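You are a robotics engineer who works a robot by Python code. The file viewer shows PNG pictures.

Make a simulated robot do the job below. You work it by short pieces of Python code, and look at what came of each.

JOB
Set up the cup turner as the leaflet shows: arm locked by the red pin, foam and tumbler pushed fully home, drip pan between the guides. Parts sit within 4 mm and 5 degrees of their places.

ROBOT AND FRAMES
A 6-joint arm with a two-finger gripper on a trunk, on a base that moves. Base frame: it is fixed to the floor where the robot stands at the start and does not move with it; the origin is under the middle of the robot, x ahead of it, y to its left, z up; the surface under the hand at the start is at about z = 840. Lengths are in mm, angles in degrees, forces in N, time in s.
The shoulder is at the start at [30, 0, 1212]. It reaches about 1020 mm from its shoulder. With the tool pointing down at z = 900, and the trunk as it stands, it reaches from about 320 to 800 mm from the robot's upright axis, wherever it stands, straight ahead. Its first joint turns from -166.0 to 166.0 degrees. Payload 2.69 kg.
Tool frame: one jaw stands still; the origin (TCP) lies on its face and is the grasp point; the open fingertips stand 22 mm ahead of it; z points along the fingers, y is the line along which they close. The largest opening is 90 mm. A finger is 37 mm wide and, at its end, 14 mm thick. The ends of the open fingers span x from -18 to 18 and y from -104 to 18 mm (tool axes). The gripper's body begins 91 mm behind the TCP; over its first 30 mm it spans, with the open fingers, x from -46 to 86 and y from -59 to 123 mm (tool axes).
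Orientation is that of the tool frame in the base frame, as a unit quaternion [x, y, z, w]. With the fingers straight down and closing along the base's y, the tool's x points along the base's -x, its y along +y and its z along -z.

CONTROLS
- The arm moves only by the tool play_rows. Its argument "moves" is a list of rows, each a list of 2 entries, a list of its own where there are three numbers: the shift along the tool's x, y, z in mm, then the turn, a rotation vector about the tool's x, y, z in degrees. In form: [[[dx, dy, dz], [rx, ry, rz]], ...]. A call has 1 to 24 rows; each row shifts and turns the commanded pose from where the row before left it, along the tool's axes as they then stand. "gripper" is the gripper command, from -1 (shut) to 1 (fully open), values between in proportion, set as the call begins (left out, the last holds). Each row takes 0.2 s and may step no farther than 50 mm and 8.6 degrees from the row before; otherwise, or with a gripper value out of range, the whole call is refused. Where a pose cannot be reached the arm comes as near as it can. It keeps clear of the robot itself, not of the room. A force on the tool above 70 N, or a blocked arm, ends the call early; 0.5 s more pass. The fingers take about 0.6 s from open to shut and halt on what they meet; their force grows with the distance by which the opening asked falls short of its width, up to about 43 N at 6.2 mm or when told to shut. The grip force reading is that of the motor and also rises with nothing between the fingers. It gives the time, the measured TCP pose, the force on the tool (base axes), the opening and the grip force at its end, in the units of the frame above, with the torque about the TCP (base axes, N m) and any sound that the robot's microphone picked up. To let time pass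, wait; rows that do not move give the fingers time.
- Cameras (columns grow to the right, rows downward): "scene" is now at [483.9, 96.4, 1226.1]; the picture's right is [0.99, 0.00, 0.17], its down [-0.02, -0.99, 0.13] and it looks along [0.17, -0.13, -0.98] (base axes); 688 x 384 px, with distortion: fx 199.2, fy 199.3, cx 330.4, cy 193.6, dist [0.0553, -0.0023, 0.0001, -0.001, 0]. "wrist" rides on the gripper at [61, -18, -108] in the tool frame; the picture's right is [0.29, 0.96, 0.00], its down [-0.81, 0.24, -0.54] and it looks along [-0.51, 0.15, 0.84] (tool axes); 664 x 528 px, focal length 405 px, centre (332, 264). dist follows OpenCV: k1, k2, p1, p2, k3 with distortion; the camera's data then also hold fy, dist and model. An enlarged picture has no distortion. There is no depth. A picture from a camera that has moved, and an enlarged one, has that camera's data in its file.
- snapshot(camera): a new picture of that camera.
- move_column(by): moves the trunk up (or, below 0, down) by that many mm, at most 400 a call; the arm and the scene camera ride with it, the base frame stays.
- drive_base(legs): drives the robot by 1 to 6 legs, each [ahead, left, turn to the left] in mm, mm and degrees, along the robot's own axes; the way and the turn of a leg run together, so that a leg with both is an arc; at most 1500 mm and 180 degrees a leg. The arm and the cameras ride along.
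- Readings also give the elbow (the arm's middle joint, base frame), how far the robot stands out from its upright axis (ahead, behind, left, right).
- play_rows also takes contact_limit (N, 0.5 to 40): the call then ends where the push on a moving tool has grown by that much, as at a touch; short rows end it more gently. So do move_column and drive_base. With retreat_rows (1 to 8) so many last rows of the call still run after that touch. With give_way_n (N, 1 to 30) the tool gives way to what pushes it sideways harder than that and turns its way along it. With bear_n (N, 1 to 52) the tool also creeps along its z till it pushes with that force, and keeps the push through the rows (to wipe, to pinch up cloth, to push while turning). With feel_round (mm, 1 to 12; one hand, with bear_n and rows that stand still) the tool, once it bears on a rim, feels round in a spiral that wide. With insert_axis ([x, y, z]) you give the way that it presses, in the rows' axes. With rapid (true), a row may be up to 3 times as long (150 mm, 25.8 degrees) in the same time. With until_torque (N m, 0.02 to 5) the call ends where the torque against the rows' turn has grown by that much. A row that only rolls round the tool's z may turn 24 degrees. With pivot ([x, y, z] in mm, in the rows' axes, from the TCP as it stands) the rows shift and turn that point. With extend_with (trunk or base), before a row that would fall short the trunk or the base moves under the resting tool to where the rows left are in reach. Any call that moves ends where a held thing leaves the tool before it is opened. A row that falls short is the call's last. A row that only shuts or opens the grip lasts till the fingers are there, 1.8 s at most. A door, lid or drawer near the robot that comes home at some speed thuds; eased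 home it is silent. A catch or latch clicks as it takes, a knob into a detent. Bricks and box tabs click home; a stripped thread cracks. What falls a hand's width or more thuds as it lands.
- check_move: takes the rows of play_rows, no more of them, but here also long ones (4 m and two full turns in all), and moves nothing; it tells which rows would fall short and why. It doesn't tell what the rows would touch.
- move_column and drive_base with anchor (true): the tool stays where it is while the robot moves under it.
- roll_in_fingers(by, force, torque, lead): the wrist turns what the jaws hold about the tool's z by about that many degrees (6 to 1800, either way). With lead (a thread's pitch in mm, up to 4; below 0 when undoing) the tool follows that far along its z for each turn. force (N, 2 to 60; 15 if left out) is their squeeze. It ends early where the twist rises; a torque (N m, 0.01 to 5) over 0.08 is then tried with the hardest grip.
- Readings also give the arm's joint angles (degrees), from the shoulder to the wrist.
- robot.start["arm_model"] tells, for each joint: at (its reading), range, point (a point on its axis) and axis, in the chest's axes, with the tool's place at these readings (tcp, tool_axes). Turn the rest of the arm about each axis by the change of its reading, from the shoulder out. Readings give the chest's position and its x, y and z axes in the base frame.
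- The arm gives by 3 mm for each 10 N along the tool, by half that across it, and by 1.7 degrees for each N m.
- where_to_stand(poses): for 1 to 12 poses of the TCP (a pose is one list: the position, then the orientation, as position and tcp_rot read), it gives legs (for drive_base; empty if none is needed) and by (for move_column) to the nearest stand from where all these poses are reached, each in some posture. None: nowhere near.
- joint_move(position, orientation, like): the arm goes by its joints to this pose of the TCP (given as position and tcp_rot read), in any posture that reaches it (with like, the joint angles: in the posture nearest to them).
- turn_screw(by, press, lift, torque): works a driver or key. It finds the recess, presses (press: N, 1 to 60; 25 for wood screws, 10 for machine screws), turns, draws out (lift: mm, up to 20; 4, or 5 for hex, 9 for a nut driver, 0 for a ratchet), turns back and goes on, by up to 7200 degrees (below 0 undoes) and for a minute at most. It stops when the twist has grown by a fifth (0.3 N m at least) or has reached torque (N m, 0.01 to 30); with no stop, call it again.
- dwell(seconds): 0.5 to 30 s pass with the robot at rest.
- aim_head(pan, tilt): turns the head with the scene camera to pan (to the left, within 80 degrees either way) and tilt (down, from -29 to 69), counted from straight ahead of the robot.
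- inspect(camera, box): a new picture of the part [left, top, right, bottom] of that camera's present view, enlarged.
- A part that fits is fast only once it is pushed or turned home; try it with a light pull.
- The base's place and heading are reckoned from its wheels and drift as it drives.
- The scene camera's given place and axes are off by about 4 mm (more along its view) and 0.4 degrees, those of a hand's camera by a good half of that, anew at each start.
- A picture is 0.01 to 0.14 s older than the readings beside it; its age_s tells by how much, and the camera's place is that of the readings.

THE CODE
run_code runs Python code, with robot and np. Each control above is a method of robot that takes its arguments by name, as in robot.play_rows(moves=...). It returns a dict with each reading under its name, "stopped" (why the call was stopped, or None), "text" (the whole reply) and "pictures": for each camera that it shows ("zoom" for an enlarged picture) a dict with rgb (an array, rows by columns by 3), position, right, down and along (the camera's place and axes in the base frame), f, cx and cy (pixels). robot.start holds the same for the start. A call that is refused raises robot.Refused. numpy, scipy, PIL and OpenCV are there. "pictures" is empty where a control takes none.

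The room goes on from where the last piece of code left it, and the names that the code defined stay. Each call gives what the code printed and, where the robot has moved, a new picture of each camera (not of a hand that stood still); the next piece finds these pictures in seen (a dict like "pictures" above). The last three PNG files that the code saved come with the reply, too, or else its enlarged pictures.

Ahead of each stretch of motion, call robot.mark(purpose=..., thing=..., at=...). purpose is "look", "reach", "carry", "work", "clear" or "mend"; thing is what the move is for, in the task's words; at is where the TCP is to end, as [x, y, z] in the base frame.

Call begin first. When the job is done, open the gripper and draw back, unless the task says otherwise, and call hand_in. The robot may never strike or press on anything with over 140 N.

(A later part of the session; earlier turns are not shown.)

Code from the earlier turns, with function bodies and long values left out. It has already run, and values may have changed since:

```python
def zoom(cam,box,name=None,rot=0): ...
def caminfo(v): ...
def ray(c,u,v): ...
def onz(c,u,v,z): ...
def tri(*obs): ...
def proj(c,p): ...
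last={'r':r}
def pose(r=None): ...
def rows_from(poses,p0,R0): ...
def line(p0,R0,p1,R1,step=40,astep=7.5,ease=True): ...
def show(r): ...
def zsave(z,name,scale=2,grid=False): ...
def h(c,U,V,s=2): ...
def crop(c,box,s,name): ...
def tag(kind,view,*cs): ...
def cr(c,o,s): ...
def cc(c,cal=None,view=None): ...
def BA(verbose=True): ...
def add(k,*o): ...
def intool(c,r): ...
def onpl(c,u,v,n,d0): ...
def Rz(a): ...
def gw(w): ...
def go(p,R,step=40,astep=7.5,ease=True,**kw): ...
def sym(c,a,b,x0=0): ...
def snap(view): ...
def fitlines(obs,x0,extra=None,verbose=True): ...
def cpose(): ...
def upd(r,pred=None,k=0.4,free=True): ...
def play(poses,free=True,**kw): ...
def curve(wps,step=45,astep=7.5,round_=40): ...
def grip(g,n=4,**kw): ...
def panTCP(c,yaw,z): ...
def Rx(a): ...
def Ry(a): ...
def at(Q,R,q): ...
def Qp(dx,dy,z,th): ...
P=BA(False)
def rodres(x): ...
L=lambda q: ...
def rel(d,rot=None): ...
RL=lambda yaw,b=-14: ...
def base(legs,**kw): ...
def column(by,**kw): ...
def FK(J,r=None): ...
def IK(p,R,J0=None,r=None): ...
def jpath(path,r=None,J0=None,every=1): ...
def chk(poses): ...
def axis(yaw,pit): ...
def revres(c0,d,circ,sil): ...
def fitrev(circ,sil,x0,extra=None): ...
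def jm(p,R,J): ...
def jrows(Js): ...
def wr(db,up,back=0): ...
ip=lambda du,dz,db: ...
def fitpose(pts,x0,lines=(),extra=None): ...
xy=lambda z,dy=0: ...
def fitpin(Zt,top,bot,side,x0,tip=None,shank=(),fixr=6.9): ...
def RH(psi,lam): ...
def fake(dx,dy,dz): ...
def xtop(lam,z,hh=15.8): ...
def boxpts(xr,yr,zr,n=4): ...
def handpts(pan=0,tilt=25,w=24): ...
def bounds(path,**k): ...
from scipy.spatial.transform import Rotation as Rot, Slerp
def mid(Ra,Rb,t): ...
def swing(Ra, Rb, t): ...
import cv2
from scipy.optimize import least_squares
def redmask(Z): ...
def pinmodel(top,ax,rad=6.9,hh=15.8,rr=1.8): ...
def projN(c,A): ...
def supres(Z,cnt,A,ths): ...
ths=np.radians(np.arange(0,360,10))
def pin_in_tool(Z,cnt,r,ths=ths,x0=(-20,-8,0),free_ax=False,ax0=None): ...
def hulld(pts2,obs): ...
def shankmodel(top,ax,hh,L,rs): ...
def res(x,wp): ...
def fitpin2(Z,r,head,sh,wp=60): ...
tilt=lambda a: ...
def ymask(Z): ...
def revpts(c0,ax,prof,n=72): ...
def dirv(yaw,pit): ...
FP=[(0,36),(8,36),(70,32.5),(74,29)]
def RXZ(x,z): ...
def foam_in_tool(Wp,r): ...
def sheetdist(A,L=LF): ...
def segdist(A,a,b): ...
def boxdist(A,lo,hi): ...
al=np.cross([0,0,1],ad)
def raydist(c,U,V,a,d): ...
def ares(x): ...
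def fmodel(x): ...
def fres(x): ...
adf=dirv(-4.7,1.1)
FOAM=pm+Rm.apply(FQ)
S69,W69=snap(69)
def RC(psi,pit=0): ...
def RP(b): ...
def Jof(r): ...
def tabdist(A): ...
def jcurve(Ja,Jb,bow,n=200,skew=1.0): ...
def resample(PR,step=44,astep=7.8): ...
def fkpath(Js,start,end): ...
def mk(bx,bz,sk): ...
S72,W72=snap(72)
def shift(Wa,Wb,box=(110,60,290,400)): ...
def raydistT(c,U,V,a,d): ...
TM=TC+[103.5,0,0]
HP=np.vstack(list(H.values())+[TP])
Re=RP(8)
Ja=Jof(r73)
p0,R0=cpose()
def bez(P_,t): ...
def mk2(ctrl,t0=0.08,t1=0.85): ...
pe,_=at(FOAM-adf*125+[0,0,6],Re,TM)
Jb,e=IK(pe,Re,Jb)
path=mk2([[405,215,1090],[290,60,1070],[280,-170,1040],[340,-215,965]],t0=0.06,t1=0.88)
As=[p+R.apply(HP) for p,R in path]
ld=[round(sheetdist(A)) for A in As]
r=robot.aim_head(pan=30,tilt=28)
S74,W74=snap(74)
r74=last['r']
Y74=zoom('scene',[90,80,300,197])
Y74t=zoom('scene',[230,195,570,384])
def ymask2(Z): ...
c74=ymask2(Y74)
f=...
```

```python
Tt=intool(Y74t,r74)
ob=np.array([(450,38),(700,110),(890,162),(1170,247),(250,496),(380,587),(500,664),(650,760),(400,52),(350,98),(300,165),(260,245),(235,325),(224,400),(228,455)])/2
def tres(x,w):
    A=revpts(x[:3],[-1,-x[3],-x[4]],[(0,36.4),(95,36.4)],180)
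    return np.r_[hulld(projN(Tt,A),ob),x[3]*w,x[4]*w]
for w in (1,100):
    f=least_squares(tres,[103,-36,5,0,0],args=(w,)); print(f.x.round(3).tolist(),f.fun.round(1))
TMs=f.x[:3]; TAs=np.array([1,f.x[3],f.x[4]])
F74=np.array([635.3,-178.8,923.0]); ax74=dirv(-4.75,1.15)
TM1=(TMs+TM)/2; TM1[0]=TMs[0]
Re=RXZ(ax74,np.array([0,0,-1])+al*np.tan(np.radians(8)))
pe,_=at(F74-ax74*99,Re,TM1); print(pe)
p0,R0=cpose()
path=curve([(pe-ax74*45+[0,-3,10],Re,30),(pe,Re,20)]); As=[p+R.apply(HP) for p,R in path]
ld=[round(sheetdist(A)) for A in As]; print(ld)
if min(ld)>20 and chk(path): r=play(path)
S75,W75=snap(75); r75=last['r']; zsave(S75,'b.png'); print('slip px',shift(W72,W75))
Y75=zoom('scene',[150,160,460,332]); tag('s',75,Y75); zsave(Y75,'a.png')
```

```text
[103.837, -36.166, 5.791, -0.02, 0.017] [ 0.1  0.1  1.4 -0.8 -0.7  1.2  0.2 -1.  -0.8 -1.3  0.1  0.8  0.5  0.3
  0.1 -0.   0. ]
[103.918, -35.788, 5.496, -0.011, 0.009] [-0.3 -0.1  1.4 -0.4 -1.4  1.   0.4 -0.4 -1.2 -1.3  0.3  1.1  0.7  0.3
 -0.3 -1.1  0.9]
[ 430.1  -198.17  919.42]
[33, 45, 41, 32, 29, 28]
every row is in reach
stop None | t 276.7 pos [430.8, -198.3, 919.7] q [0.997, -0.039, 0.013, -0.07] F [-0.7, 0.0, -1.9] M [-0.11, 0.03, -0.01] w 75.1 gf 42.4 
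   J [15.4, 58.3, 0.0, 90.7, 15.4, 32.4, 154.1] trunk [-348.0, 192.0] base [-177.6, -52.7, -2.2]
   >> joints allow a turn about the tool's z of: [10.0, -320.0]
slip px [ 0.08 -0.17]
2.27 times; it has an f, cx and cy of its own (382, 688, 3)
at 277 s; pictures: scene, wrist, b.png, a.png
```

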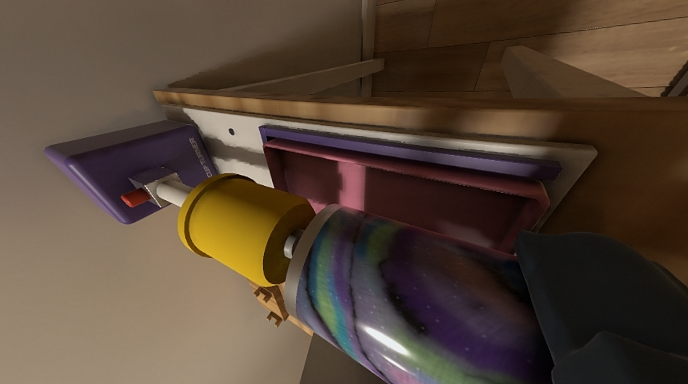

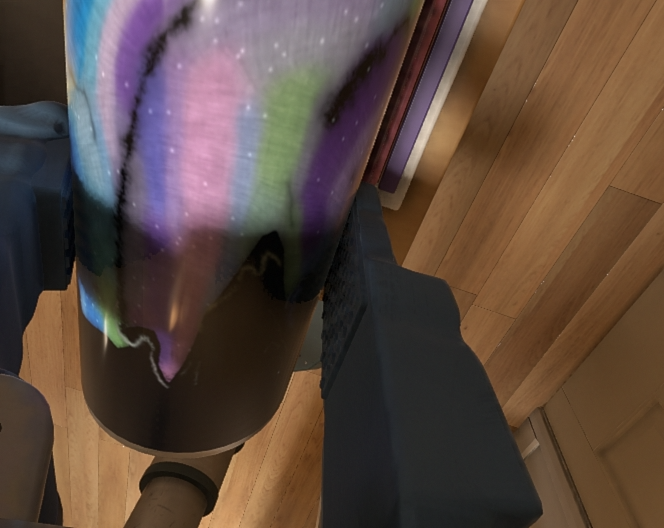

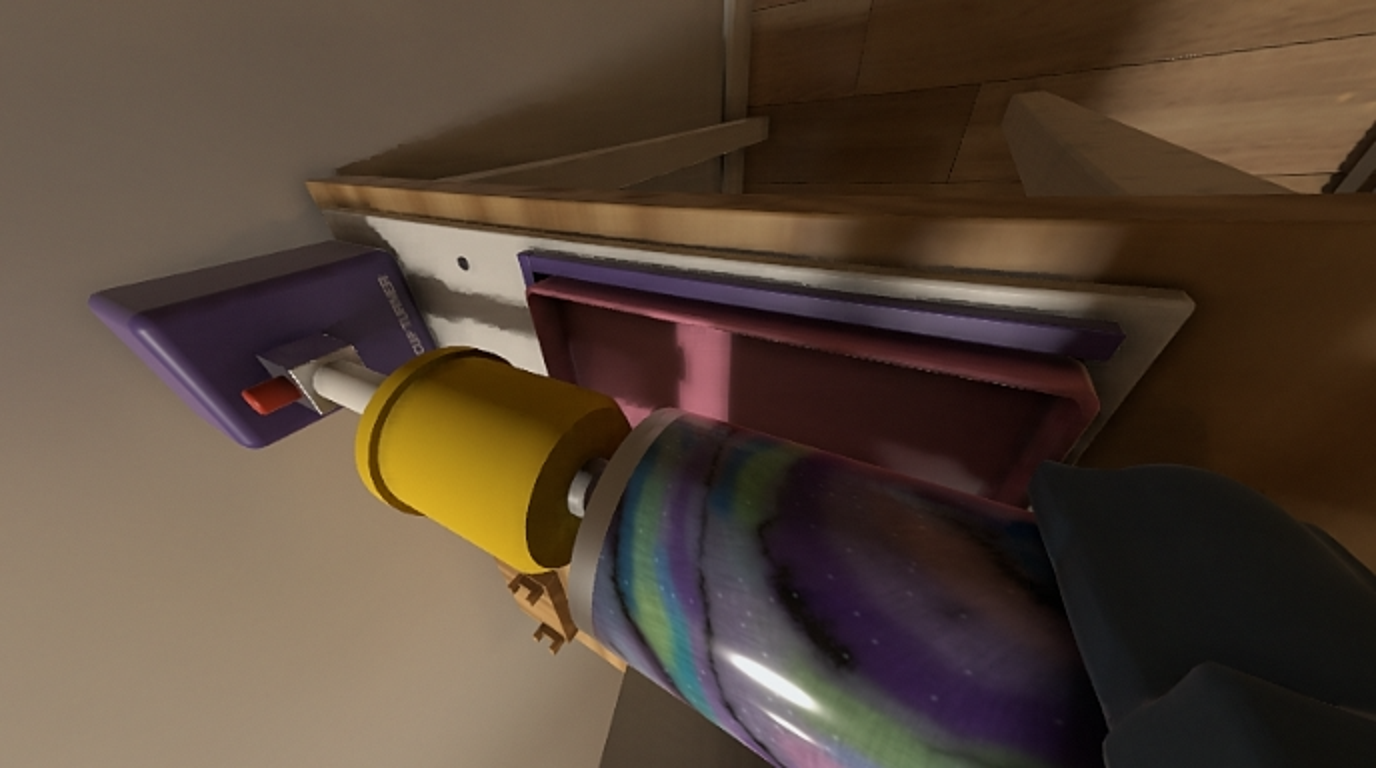

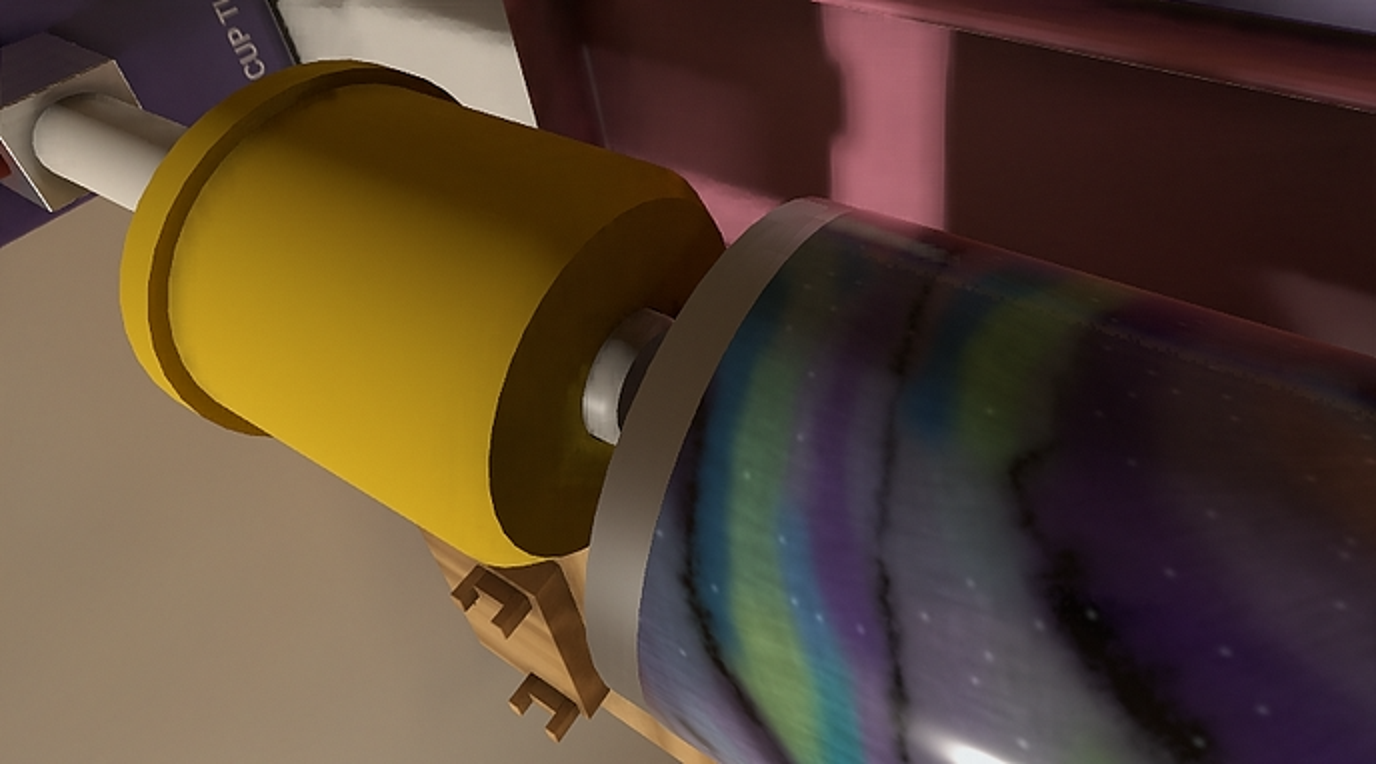

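```python
O={74:dict(Y=Y74,fl=[(280,335),(290,255),(318,198),(375,140),(440,110),(500,101),(560,108),(625,123),(697,162),(297,400),(335,463),(390,520),(450,558),(520,581)],
           sil=[(715,170),(830,204),(935,232),(570,588),(690,638),(790,679)],
           end=[(738,490),(748,415),(780,350),(830,300),(880,273),(930,266),(985,280),(1030,320),(1060,380),(1069,450),(1058,520),(1030,585),(980,640),(920,670),(865,673),(810,650),(765,600),(745,550)]),
   75:dict(Y=Y75,fl=[(120,290),(126,235),(148,183),(185,132),(235,95),(290,67),(345,59),(400,72),(455,100),(130,345),(160,385),(205,420),(245,434)],
           sil=[(470,109),(570,139),(660,165),(280,440),(380,500),(470,555)],
           end=[(489,460),(497,400),(520,340),(560,272),(610,223),(650,201),(680,197),(497,510),(515,542),(550,557)])}
def fres(x,views):
    a=-dirv(x[3],x[4]); out=[]
    for k in views:
        o=O[k]; c=cc(o['Y'])
        out+=[hulld(projN(c,revpts(x[:3],a,[(0,x[5]),(8,x[5])],180)),np.array(o['fl'])/2),
              hulld(projN(c,revpts(x[:3],a,[(5,x[6]),(72,x[6])],180)),np.array(o['sil'])/2),
              hulld(projN(c,revpts(x[:3],a,[(x[7],x[8])],180)),np.array(o['end'])/2)]
    return np.concatenate(out)
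f=least_squares(fres,[635,-179,923,-4.8,1,36,32.5,74,29],args=((74,75),)); print(f.x.round(2),np.std(f.fun)); xj=f.x.copy()
pm,Rm=pose(r75)
def report(x):
    a=dirv(x[3],x[4]); E=x[:3]-a*x[7]
    for q in (TMs,TM):
        m=pm+Rm.apply(q); dd=E-m; s=dd@a; dd=dd-a*s; print('  gap',s.round(1),'left',(dd@al).round(2),'up',dd[2].round(2))
report(xj)
for sc in (1,32.5/xj[6],36/xj[5]):
    f=least_squares(lambda x:fres(np.r_[x,xj[5:]*sc],(75,)),xj[:5]); print(round(sc,3),f.x.round(2),np.std(f.fun)); report(np.r_[f.x,xj[5:]*sc])
for t in (TAs,[1,0.005,-0.001]):
    v=Rm.apply(t); print('tumbler yaw,pitch',np.degrees(np.arctan2(v[1],v[0])).round(2),np.degrees(np.arcsin(v[2])).round(2))
```

```text
[ 636.66 -177.94  922.53   -4.24    0.92   36.01   32.97   76.09   28.85] 1.1744869202243395
  gap 23.6 left -0.1 up -0.49
  gap 24.0 left -0.27 up -0.43
1 [ 636.94 -178.12  923.     -4.24    1.15] 0.4722993715364456
  gap 23.9 left -0.26 up -0.43
  gap 24.3 left -0.43 up -0.37
0.986 [ 634.65 -179.49  923.92   -4.24    1.16] 0.47123875469586474
  gap 22.8 left -1.78 up 0.53
  gap 23.2 left -1.96 up 0.58
1.0 [ 636.89 -178.15  923.02   -4.24    1.15] 0.4722652879682742
  gap 23.9 left -0.29 up -0.4
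  gap 24.3 left -0.47 up -0.35
tumbler yaw,pitch -3.88 0.76
tumbler yaw,pitch -4.85 1.19
at 277 s; pictures: none, as the robot has not moved
```

```python
robot.mark(purpose='work',thing='tumbler',at=[522,-206,921])
p0,R0=cpose(); at_=dirv(-4.5,1.1); ps=p0-al*0.7+[0,0,-0.1]
path=[(ps+at_*k,R0) for k in (8,16,21,25,28,31,35,40,45)]
r=play(path,free=False,contact_limit=7)
S76,W76=snap(76); r76=last['r']; print('slip px',shift(W72,W76),(pose(r76)[0]-ps)@at_)
Y76=zoom('scene',[150,160,460,332]); tag('s',76,Y76); zsave(Y76,'a.png')
```

```text
stop None | t 279.1 pos [474.9, -199.7, 920.2] q [0.997, -0.039, 0.012, -0.07] F [0.5, -0.1, -2.8] M [-0.07, 0.0, -0.01] w 75.1 gf 43.2 
   J [14.4, 62.2, 0.0, 80.4, 13.2, 38.4, 157.8] trunk [-348.0, 192.0] base [-177.6, -52.7, -2.2]
   >> joints allow a turn about the tool's z of: [10.0, -330.0]
slip px [ 0.14 -0.18] 44.50753808067464
2.27 times; it has an f, cx and cy of its own (382, 688, 3)
at 279 s; pictures: scene, wrist, a.png
```

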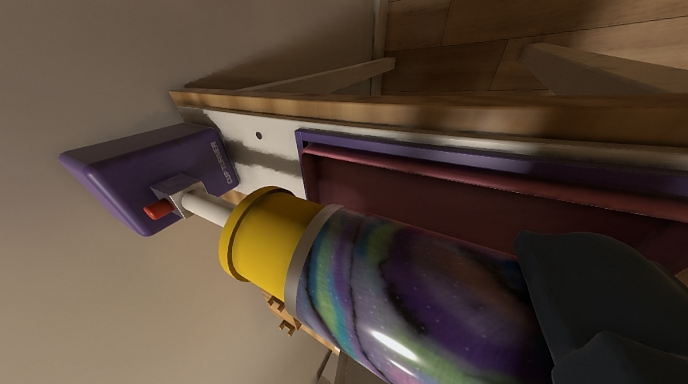

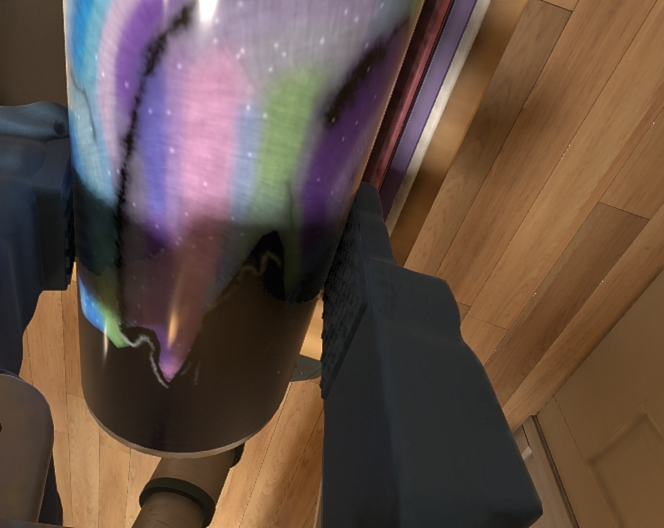

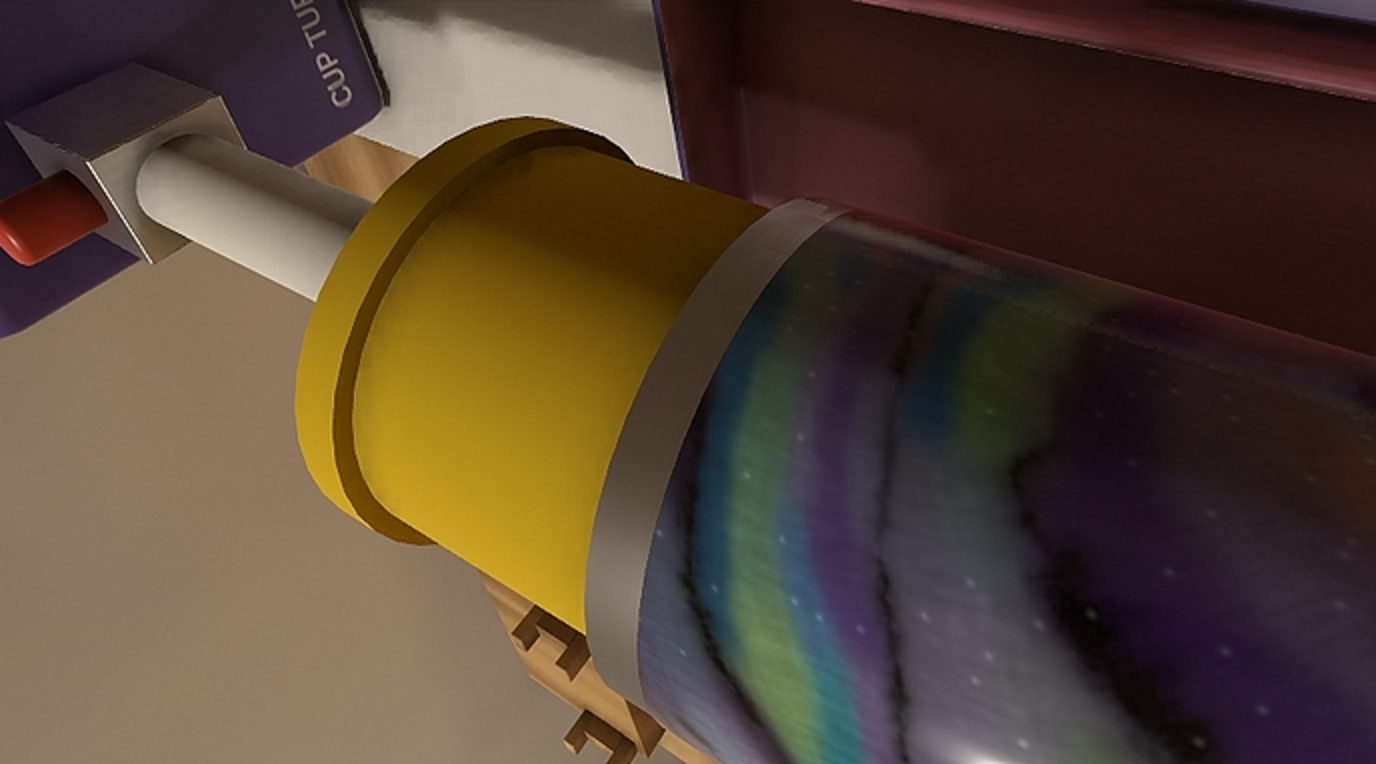

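```python
path=[(ps+at_*k,R0) for k in (55,65,75,82,87,90,92,94,96,98)]
jpath(path,every=9)
r=play(path,free=False,contact_limit=16); print(r['text'])
S77,W77=snap(77); r77=last['r']; print('slip px',shift(W72,W77),(pose(r77)[0]-ps)@at_)
Y77=zoom('scene',[190,185,460,335]); tag('s',77,Y77); zsave(Y77,'a.png')
```

```text
0 [ 485. -203.  920.] [ 14.  64.   0.  77.  13.  40. 159.] 0.0
9 [ 528. -207.  921.] [ 14.  69.   0.  65.  11.  47. 161.] 0.0
stop stopped in row 10: the force on the tool changed by as much as was asked; the commanded pose now lies on the row's line, as far along as the tool got | t 282.6 pos [520.1, -204.8, 920.0] q [0.997, -0.042, 0.011, -0.072] F [-2.8, -1.1, -1.6] M [-0.06, 0.16, -0.14] w 75.1 gf 42.5 
   J [13.8, 67.5, 0.0, 67.7, 11.5, 45.8, 160.9] trunk [-348.0, 192.0] base [-177.5, -52.7, -2.2]
   >> joints allow a turn about the tool's z of: [10.0, -330.0]
   >> heard: snap
   >> stopped in row 10: the force on the tool changed by as much as was asked; the commanded pose now lies on the row's line, as far along as the tool got
clock: 282.6
position: [520.1, -204.8, 920.0]
tcp_rot: [0.997, -0.042, 0.011, -0.072]
wrist_force: [-2.8, -1.1, -1.6]
moment: [-0.06, 0.16, -0.14]
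gripper_width: 75.1
grasp_force: 42.5
joint angles: [13.8, 67.5, 0.0, 67.7, 11.5, 45.8, 160.9]
elbow: [228.8, -163.0, 1395.6]
joints allow a turn about the tool's z of: [10.0, -330.0]
trunk travel left (down, up): [-348.0, 192.0]
robot x, y, heading: [-177.5, -52.7, -2.2]
stands out: [787.0, 270.0, 270.0, 270.0]
chest position: [-172.4, -53.7, 1277.8]
chest axes: [[0.9994, -0.0341, -0.0039], [0.0341, 0.9994, 0.001], [0.0039, -0.0012, 1.0]]
head pan, tilt: [30.0, 27.9]
heard: snap
stopped in row 10: the force on the tool changed by as much as was asked; the commanded pose now lies on the row's line, as far along as the tool got
slip px [0.02 0.07] 89.95612558986576
2.61 times; it has an f, cx and cy of its own (382, 688, 3)
at 283 s; pictures: scene, wrist, a.png
```

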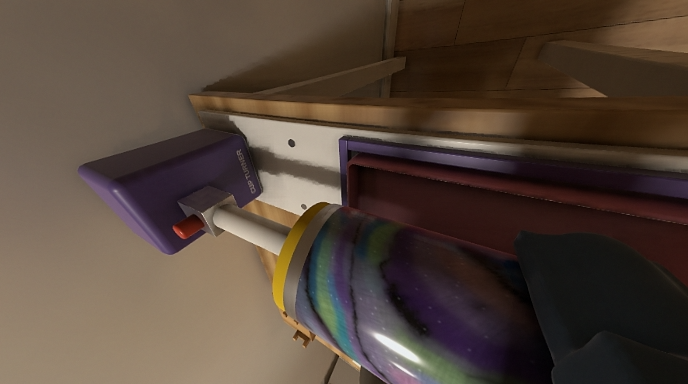

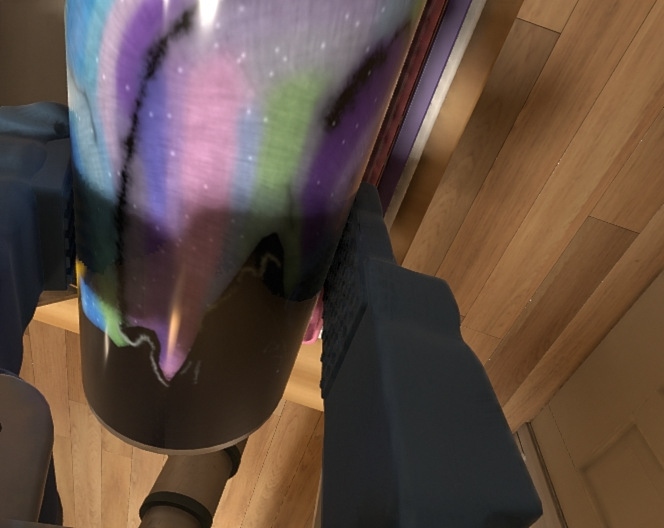

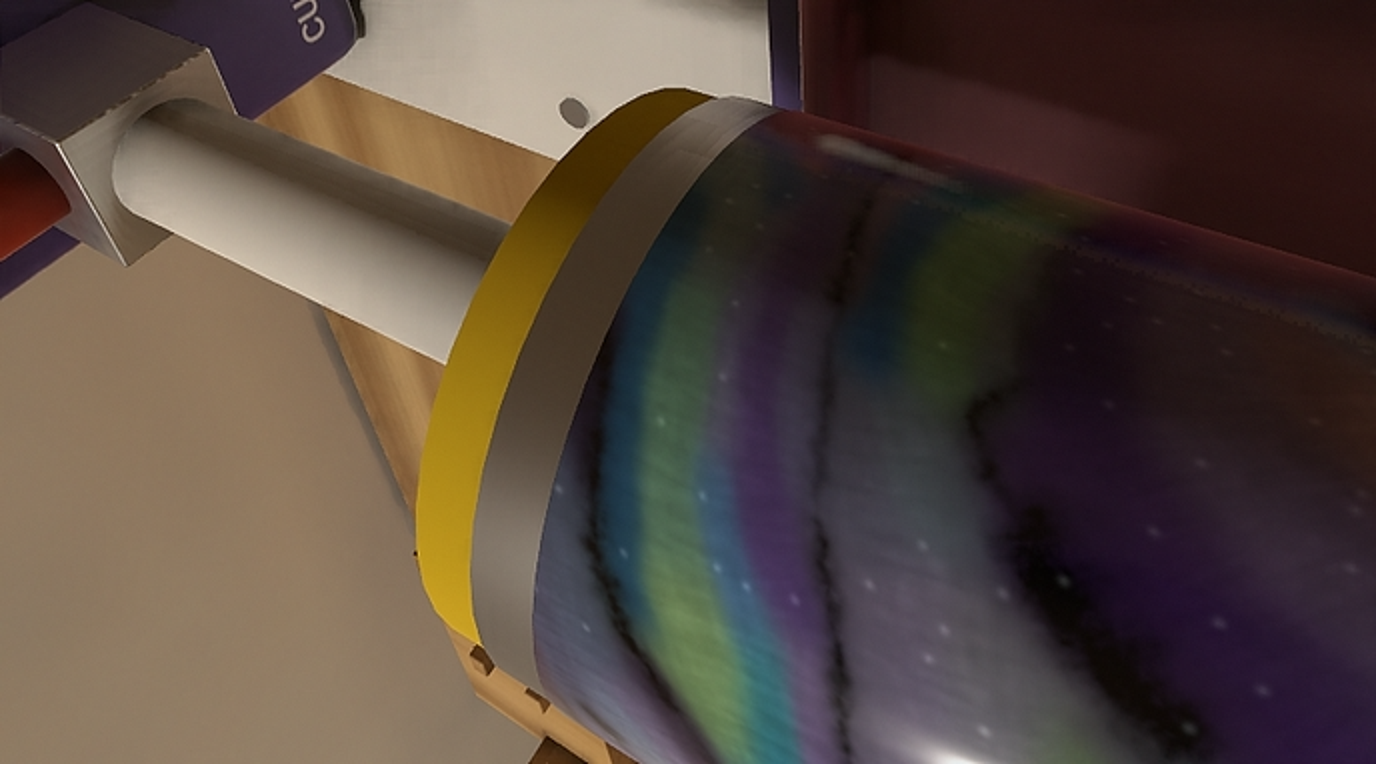

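```python
p0,R0=cpose(); pl=p0-at_*3.3
r=play([(p0-at_*1.8,R0),(pl,R0),(pl,R0),(pl,R0)],free=False)
S78,W78=snap(78); r78=last['r']; print('slip px',shift(W72,W78),(pose(r78)[0]-ps)@at_)
Y78=zoom('scene',[190,185,460,335]); tag('s',78,Y78); zsave(Y78,'a.png')
```

```text
stop None | t 283.4 pos [519.3, -205.5, 920.2] q [0.997, -0.044, 0.01, -0.07] F [3.8, -0.6, -2.8] M [-0.04, 0.31, -0.26] w 75.1 gf 42.3 
   J [13.7, 67.1, 0.0, 68.3, 11.4, 45.5, 161.3] trunk [-348.0, 192.0] base [-177.5, -52.7, -2.2]
   >> mean force: [4.42, -1.09, -2.61]
   >> joints allow a turn about the tool's z of: [10.0, -330.0]
slip px [0.07 0.11] 89.21748943285068
2.61 times; it has an f, cx and cy of its own (382, 688, 3)
at 283 s; pictures: scene, wrist, a.png
```

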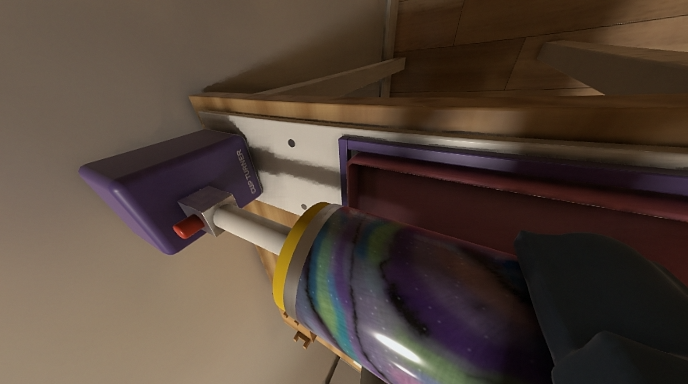

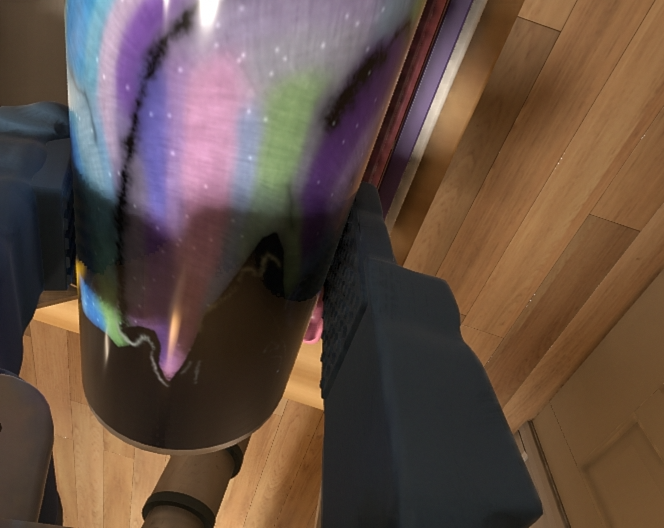

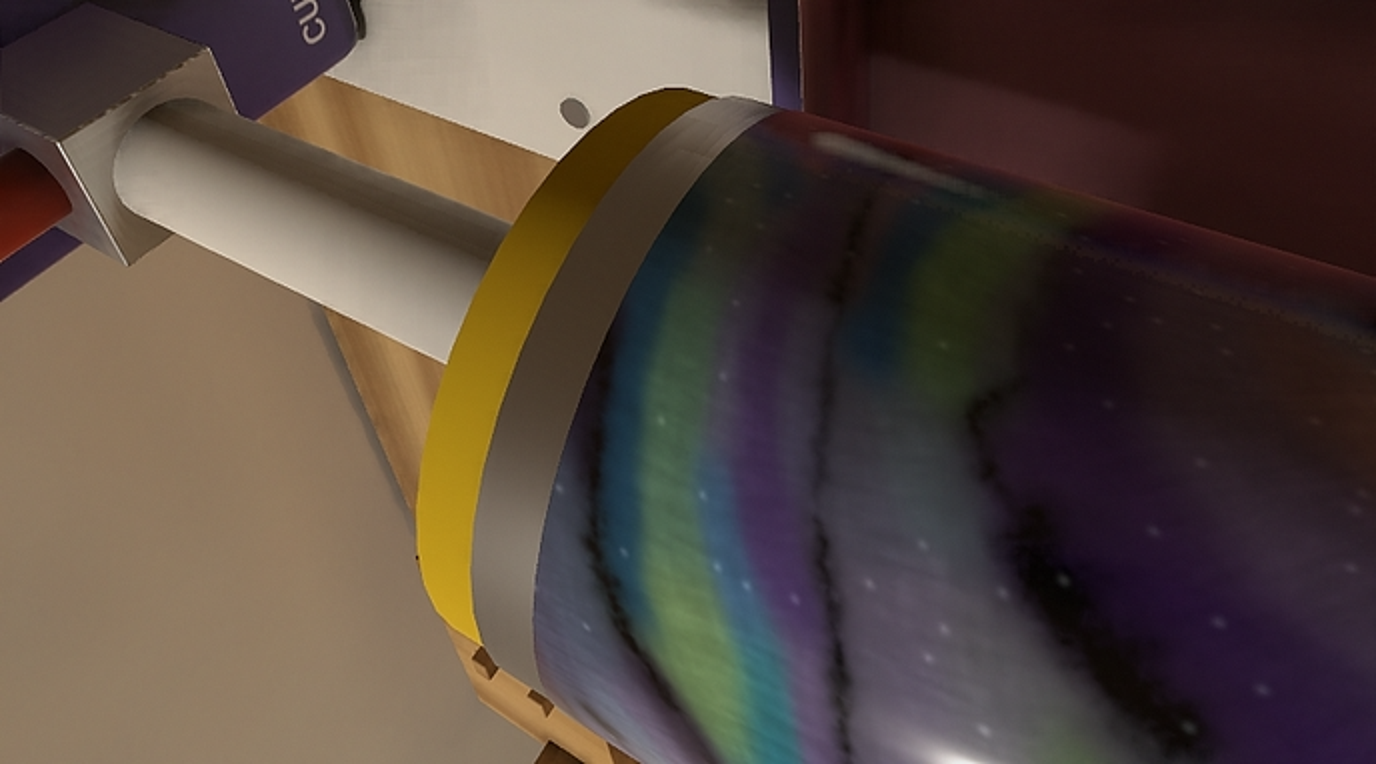

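```python
robot.mark(purpose='clear',thing='tumbler',at=[490,-222,1010])
p0,R0=cpose(); pn=p0+at_*2.6
r=play([(pn,R0)],free=False)
yv=R0.apply([0,1,0]); zv=R0.apply([0,0,1])
r=play([(pn,R0),(pn+yv*0.5,R0),(pn+yv*3.5-zv*5,R0),(pn+yv*5-zv*24,R0),(pn+yv*6-zv*55-at_*8,R0),(pn+yv*8-zv*90-at_*30,R0)],free=False,gripper=gw(88))
S79,W79=snap(79); r79=last['r']; zsave(S79,'a.png'); zsave(W79,'b.png'); print(r['text'][-200:])
```

```text
stop None | t 283.9 pos [520.3, -205.3, 921.0] q [0.997, -0.043, 0.01, -0.07] F [1.4, -0.7, -3.0] M [-0.13, 0.27, -0.28] w 75.1 gf 41.9 
   J [13.7, 67.2, 0.0, 68.0, 11.2, 45.8, 161.5] trunk [-348.0, 192.0] base [-177.6, -52.7, -2.2]
   >> joints allow a turn about the tool's z of: [10.0, -330.0]
stop None | t 285.8 pos [486.2, -223.2, 1011.1] q [0.997, -0.039, 0.015, -0.069] F [-0.3, 0.4, 0.5] M [-0.01, -0.03, 0.01] w 88.1 gf 0.0 
   J [16.0, 55.0, 0.0, 78.7, 11.1, 47.2, 158.8] trunk [-348.0, 192.0] base [-177.6, -52.7, -2.2]
   >> joints allow a turn about the tool's z of: [10.0, -330.0]

stands out: [753.0, 270.0, 270.0, 283.0]
chest position: [-173.2, -53.0, 1278.0]
chest axes: [[0.9994, -0.0343, -0.0033], [0.0343, 0.9994, 0.0009], [0.0032, -0.001, 1.0]]
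head pan, tilt: [30.0, 27.9]
at 286 s; pictures: scene, wrist, a.png, b.png
```

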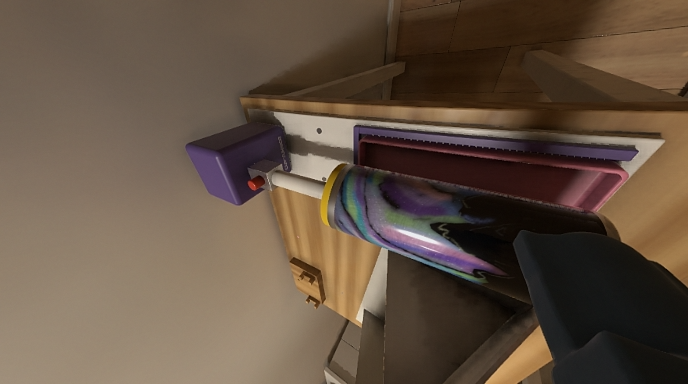

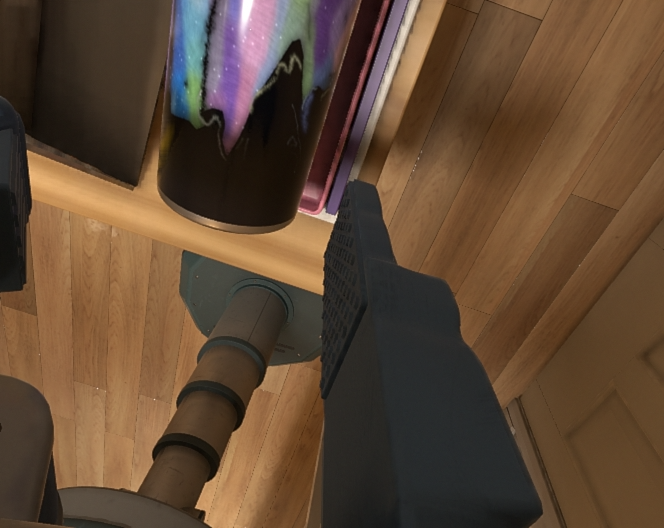

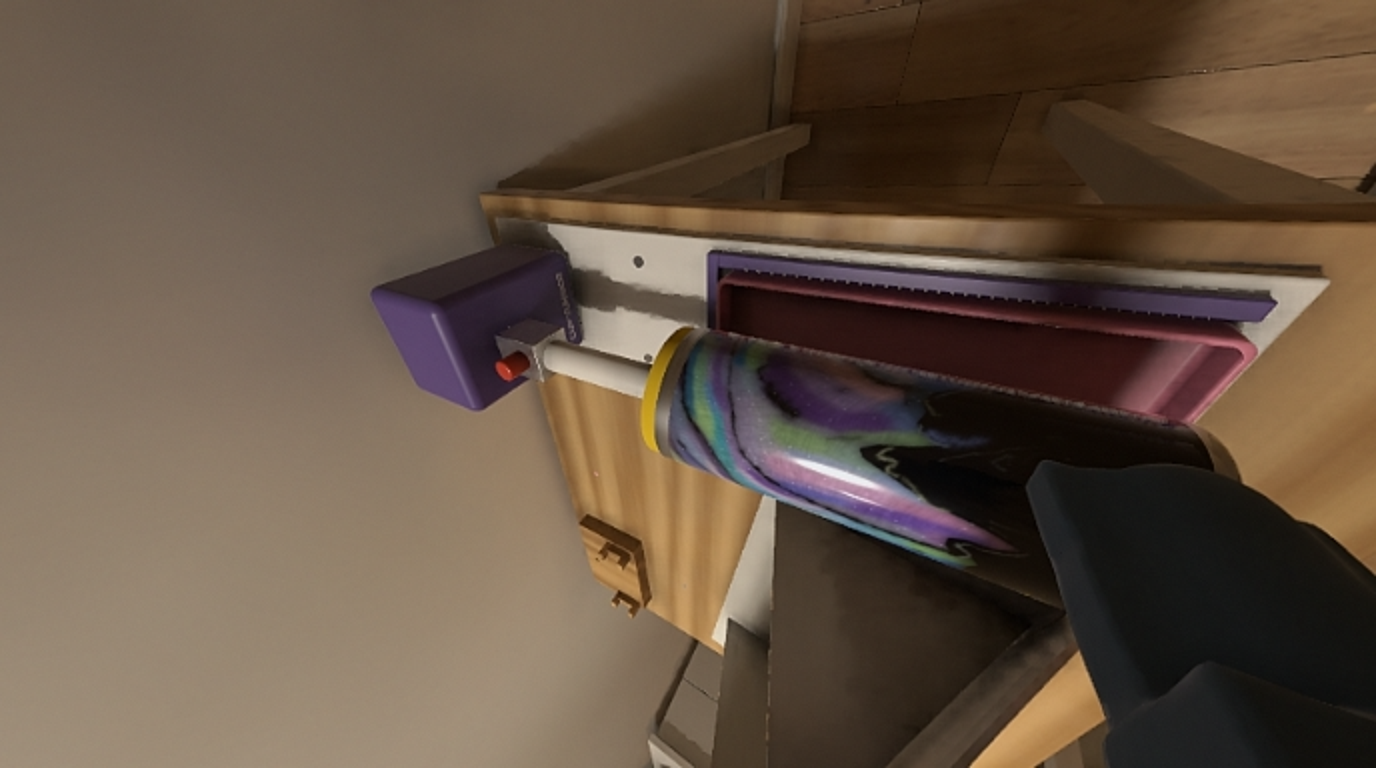

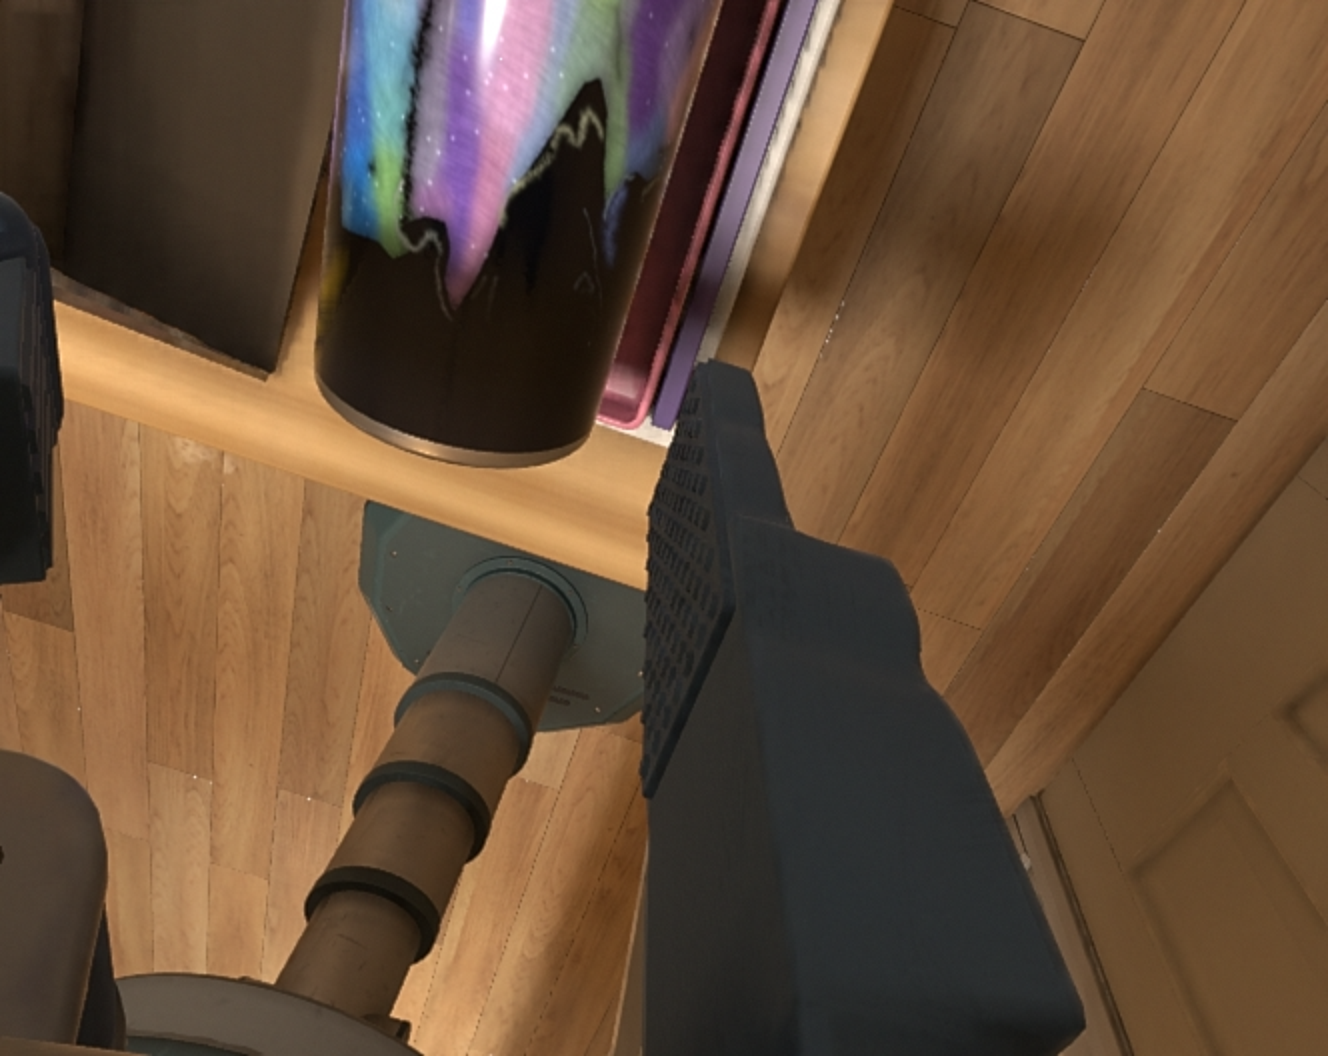

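```python
cs=cc(S79)
now={'plR':onz(cs,1330/2,283/2,847.5),'scrR':onz(cs,638/2,262/2,848.5),'scrL':onz(cs,647/2,358/2,848.8),'tFR':np.array([352.3,-229.1,838]),'cr1':onz(cs,640/2,541/2,856.6)}
print({k:v.round(1) for k,v in now.items()})
f=least_squares(lambda x:np.concatenate([(Rz(x[2]).apply(P[k]-[550,0,0])+[550+x[0],x[1],0]-v)[:2] for k,v in now.items() if k!='cr1']+[[(x[2]+1.15)*5]]),[0,0,0]); print(f.x,f.fun.round(1))
xo=f.x.copy(); O2N=lambda p:Rz(xo[2]).apply(np.array(p,float)-[550,0,0])+[550+xo[0],xo[1],0]
tg={k:O2N(v) for k,v in {'BR':[502.5,-58.8,843],'BL':[532,373,843],'footR':[694,-71,840],'footL':[721,343,840],'TR':[651.7,-68.9,1102]}.items()}; print({k:v.round(1) for k,v in tg.items()})
print('BR now',onz(cc(W79),266/2,381/2,843))
BRn=np.array([406,-65.5,843.]); yn=-13.9; yt=-5.05
def sheetpt(BR,yaw,s,z): return BR+Rz(yaw).apply([(z-843)*np.tan(np.radians(30)),s,z-843])
qc=np.array([-16,5,23.])
Rs=RL(yn,0); Q0=sheetpt(BRn,yn,205,858); Q1=sheetpt(tg['BR'],yt,205,858); print(Q0,Q1)
pS,_=at(Q0-dirv(yn,0)*22,Rs,qc)
p0,R0=cpose()
H=handpts(pan=30,tilt=25,w=88); H['head']=boxpts((-45,88),(47,118),(-190,-65),7); H['body']=boxpts((-47,47),(-65,50),(-290,-91),6); HP=np.vstack(list(H.values()))
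def ori(t):
    s=np.clip((t-0.04)/0.88,0,1)
    return mid(R0*RL(-184.5,0).inv(),Rot.identity(),s)*RL(-184.5+(yn+184.5)*s,0)
PR=[(bez([p0,[350,-215,1020],[290,-20,1010],[385,140,960],pS],t),ori(t)) for t in np.linspace(0,1,161)]
path=resample(PR,step=44,astep=8.4); As=[p+R.apply(HP) for p,R in path]
print(len(path),'leaf',[round(sheetdist(A)) for A in As],'\ntumb',[round(segdist(A,F74-ax74*8,F74-ax74*181)-37) for A in As],'\ntab',round(min(tabdist(A) for A in As)))
jpath(path,every=5); print(chk(path[:24]))
```

```text
{'plR': array([ 423. , -219.8,  847.5]), 'scrR': array([ 702.2, -224.5,  848.5]), 'scrL': array([ 709.5, -145.8,  848.8]), 'tFR': array([ 352.3, -229.1,  838. ]), 'cr1': array([764.5, 115.2, 856.6])}
[ -0.37 -15.11  -1.38] [ 0.5 -0.1 -0.4 -0.  -1.   0.8  0.9 -0.6 -1.2]
{'BR': array([500.7, -72.8, 843. ]), 'BL': array([540.6, 358.2, 843. ]), 'footR': array([691.9, -89.6, 840. ]), 'footL': array([728.8, 323.7, 840. ]), 'TR': array([ 649.6,  -86.4, 1102. ])}
BR now [405.14 -62.19 843.  ]
[463.65 131.42 858.  ] [527.39 130.69 858.  ]
23 leaf [31, 41, 65, 83, 92, 79, 64, 41, 31, 45, 56, 53, 52, 51, 51, 51, 51, 52, 54, 55, 47, 33, 15] 
tumb [47, 45, 41, 41, 43, 48, 59, 73, 84, 94, 106, 118, 135, 152, 169, 184, 187, 181, 173, 167, 162, 161, 162] 
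tab 20
0 [ 465. -220. 1009.] [ 16.  53.   0.  83.  12.  45. 158.] 0.0
5 [ 382. -158. 1010.] [ 12.  44.   0. 105.  12.  33. 120.] 0.0
10 [350. -52. 996.] [ -0.  41.   0. 113.  10.  25.  92.] 0.0
15 [364.  55. 964.] [-13.  47.   0. 108.   5.  24.  68.] 0.0
20 [404. 125. 915.] [-20.  58.   0.  94.   0.  28.  38.] 0.0
22 [426. 136. 881.] [-20.  64.   0.  86.  -0.  30.  32.] 0.0
every row is in reach
True
at 286 s; pictures: scene, wrist
```

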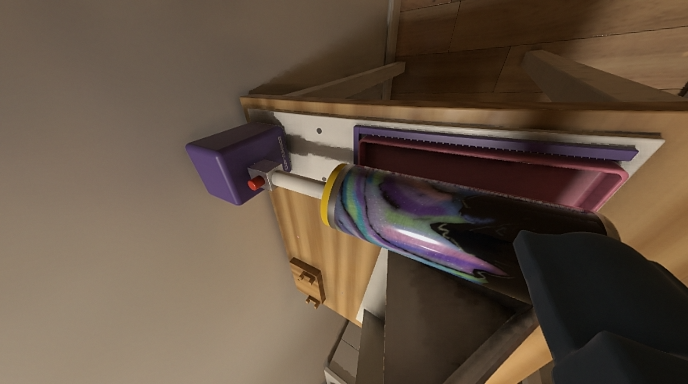

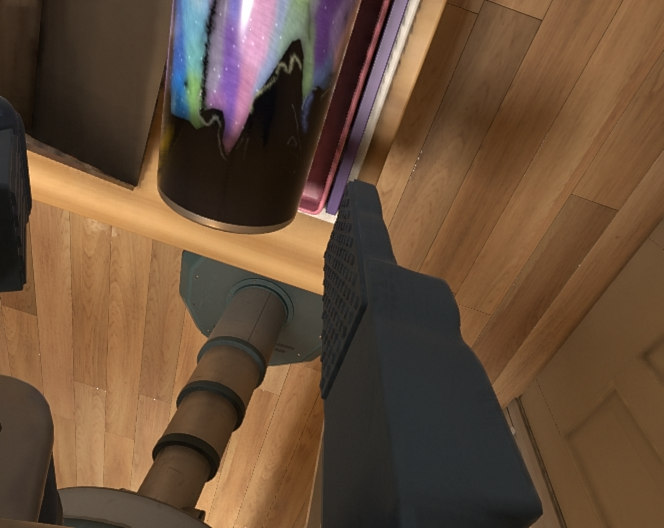

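```python
robot.mark(purpose='mend',thing='leaflet',at=[511,127,881])
r=robot.aim_head(pan=0,tilt=25); upd(r,cpose())
if chk(path): r=play(path)
S80,W80=snap(80); r80=last['r']; zsave(S80,'a.png'); zsave(W80,'b.png')
```

```text
every row is in reach
stop None | t 292.8 pos [428.0, 135.6, 882.3] q [0.119, 0.993, 0.0, 0.0] F [-0.7, -0.2, -0.4] M [0.03, 0.0, 0.0] w 88.1 gf 0.2 
   J [-20.1, 63.0, 0.0, 87.2, 0.1, 29.5, 31.8] trunk [-348.0, 192.0] base [-177.6, -52.7, -2.2]
   >> joints allow a turn about the tool's z of: [140.0, -200.0]
at 293 s; pictures: scene, wrist, a.png, b.png
```

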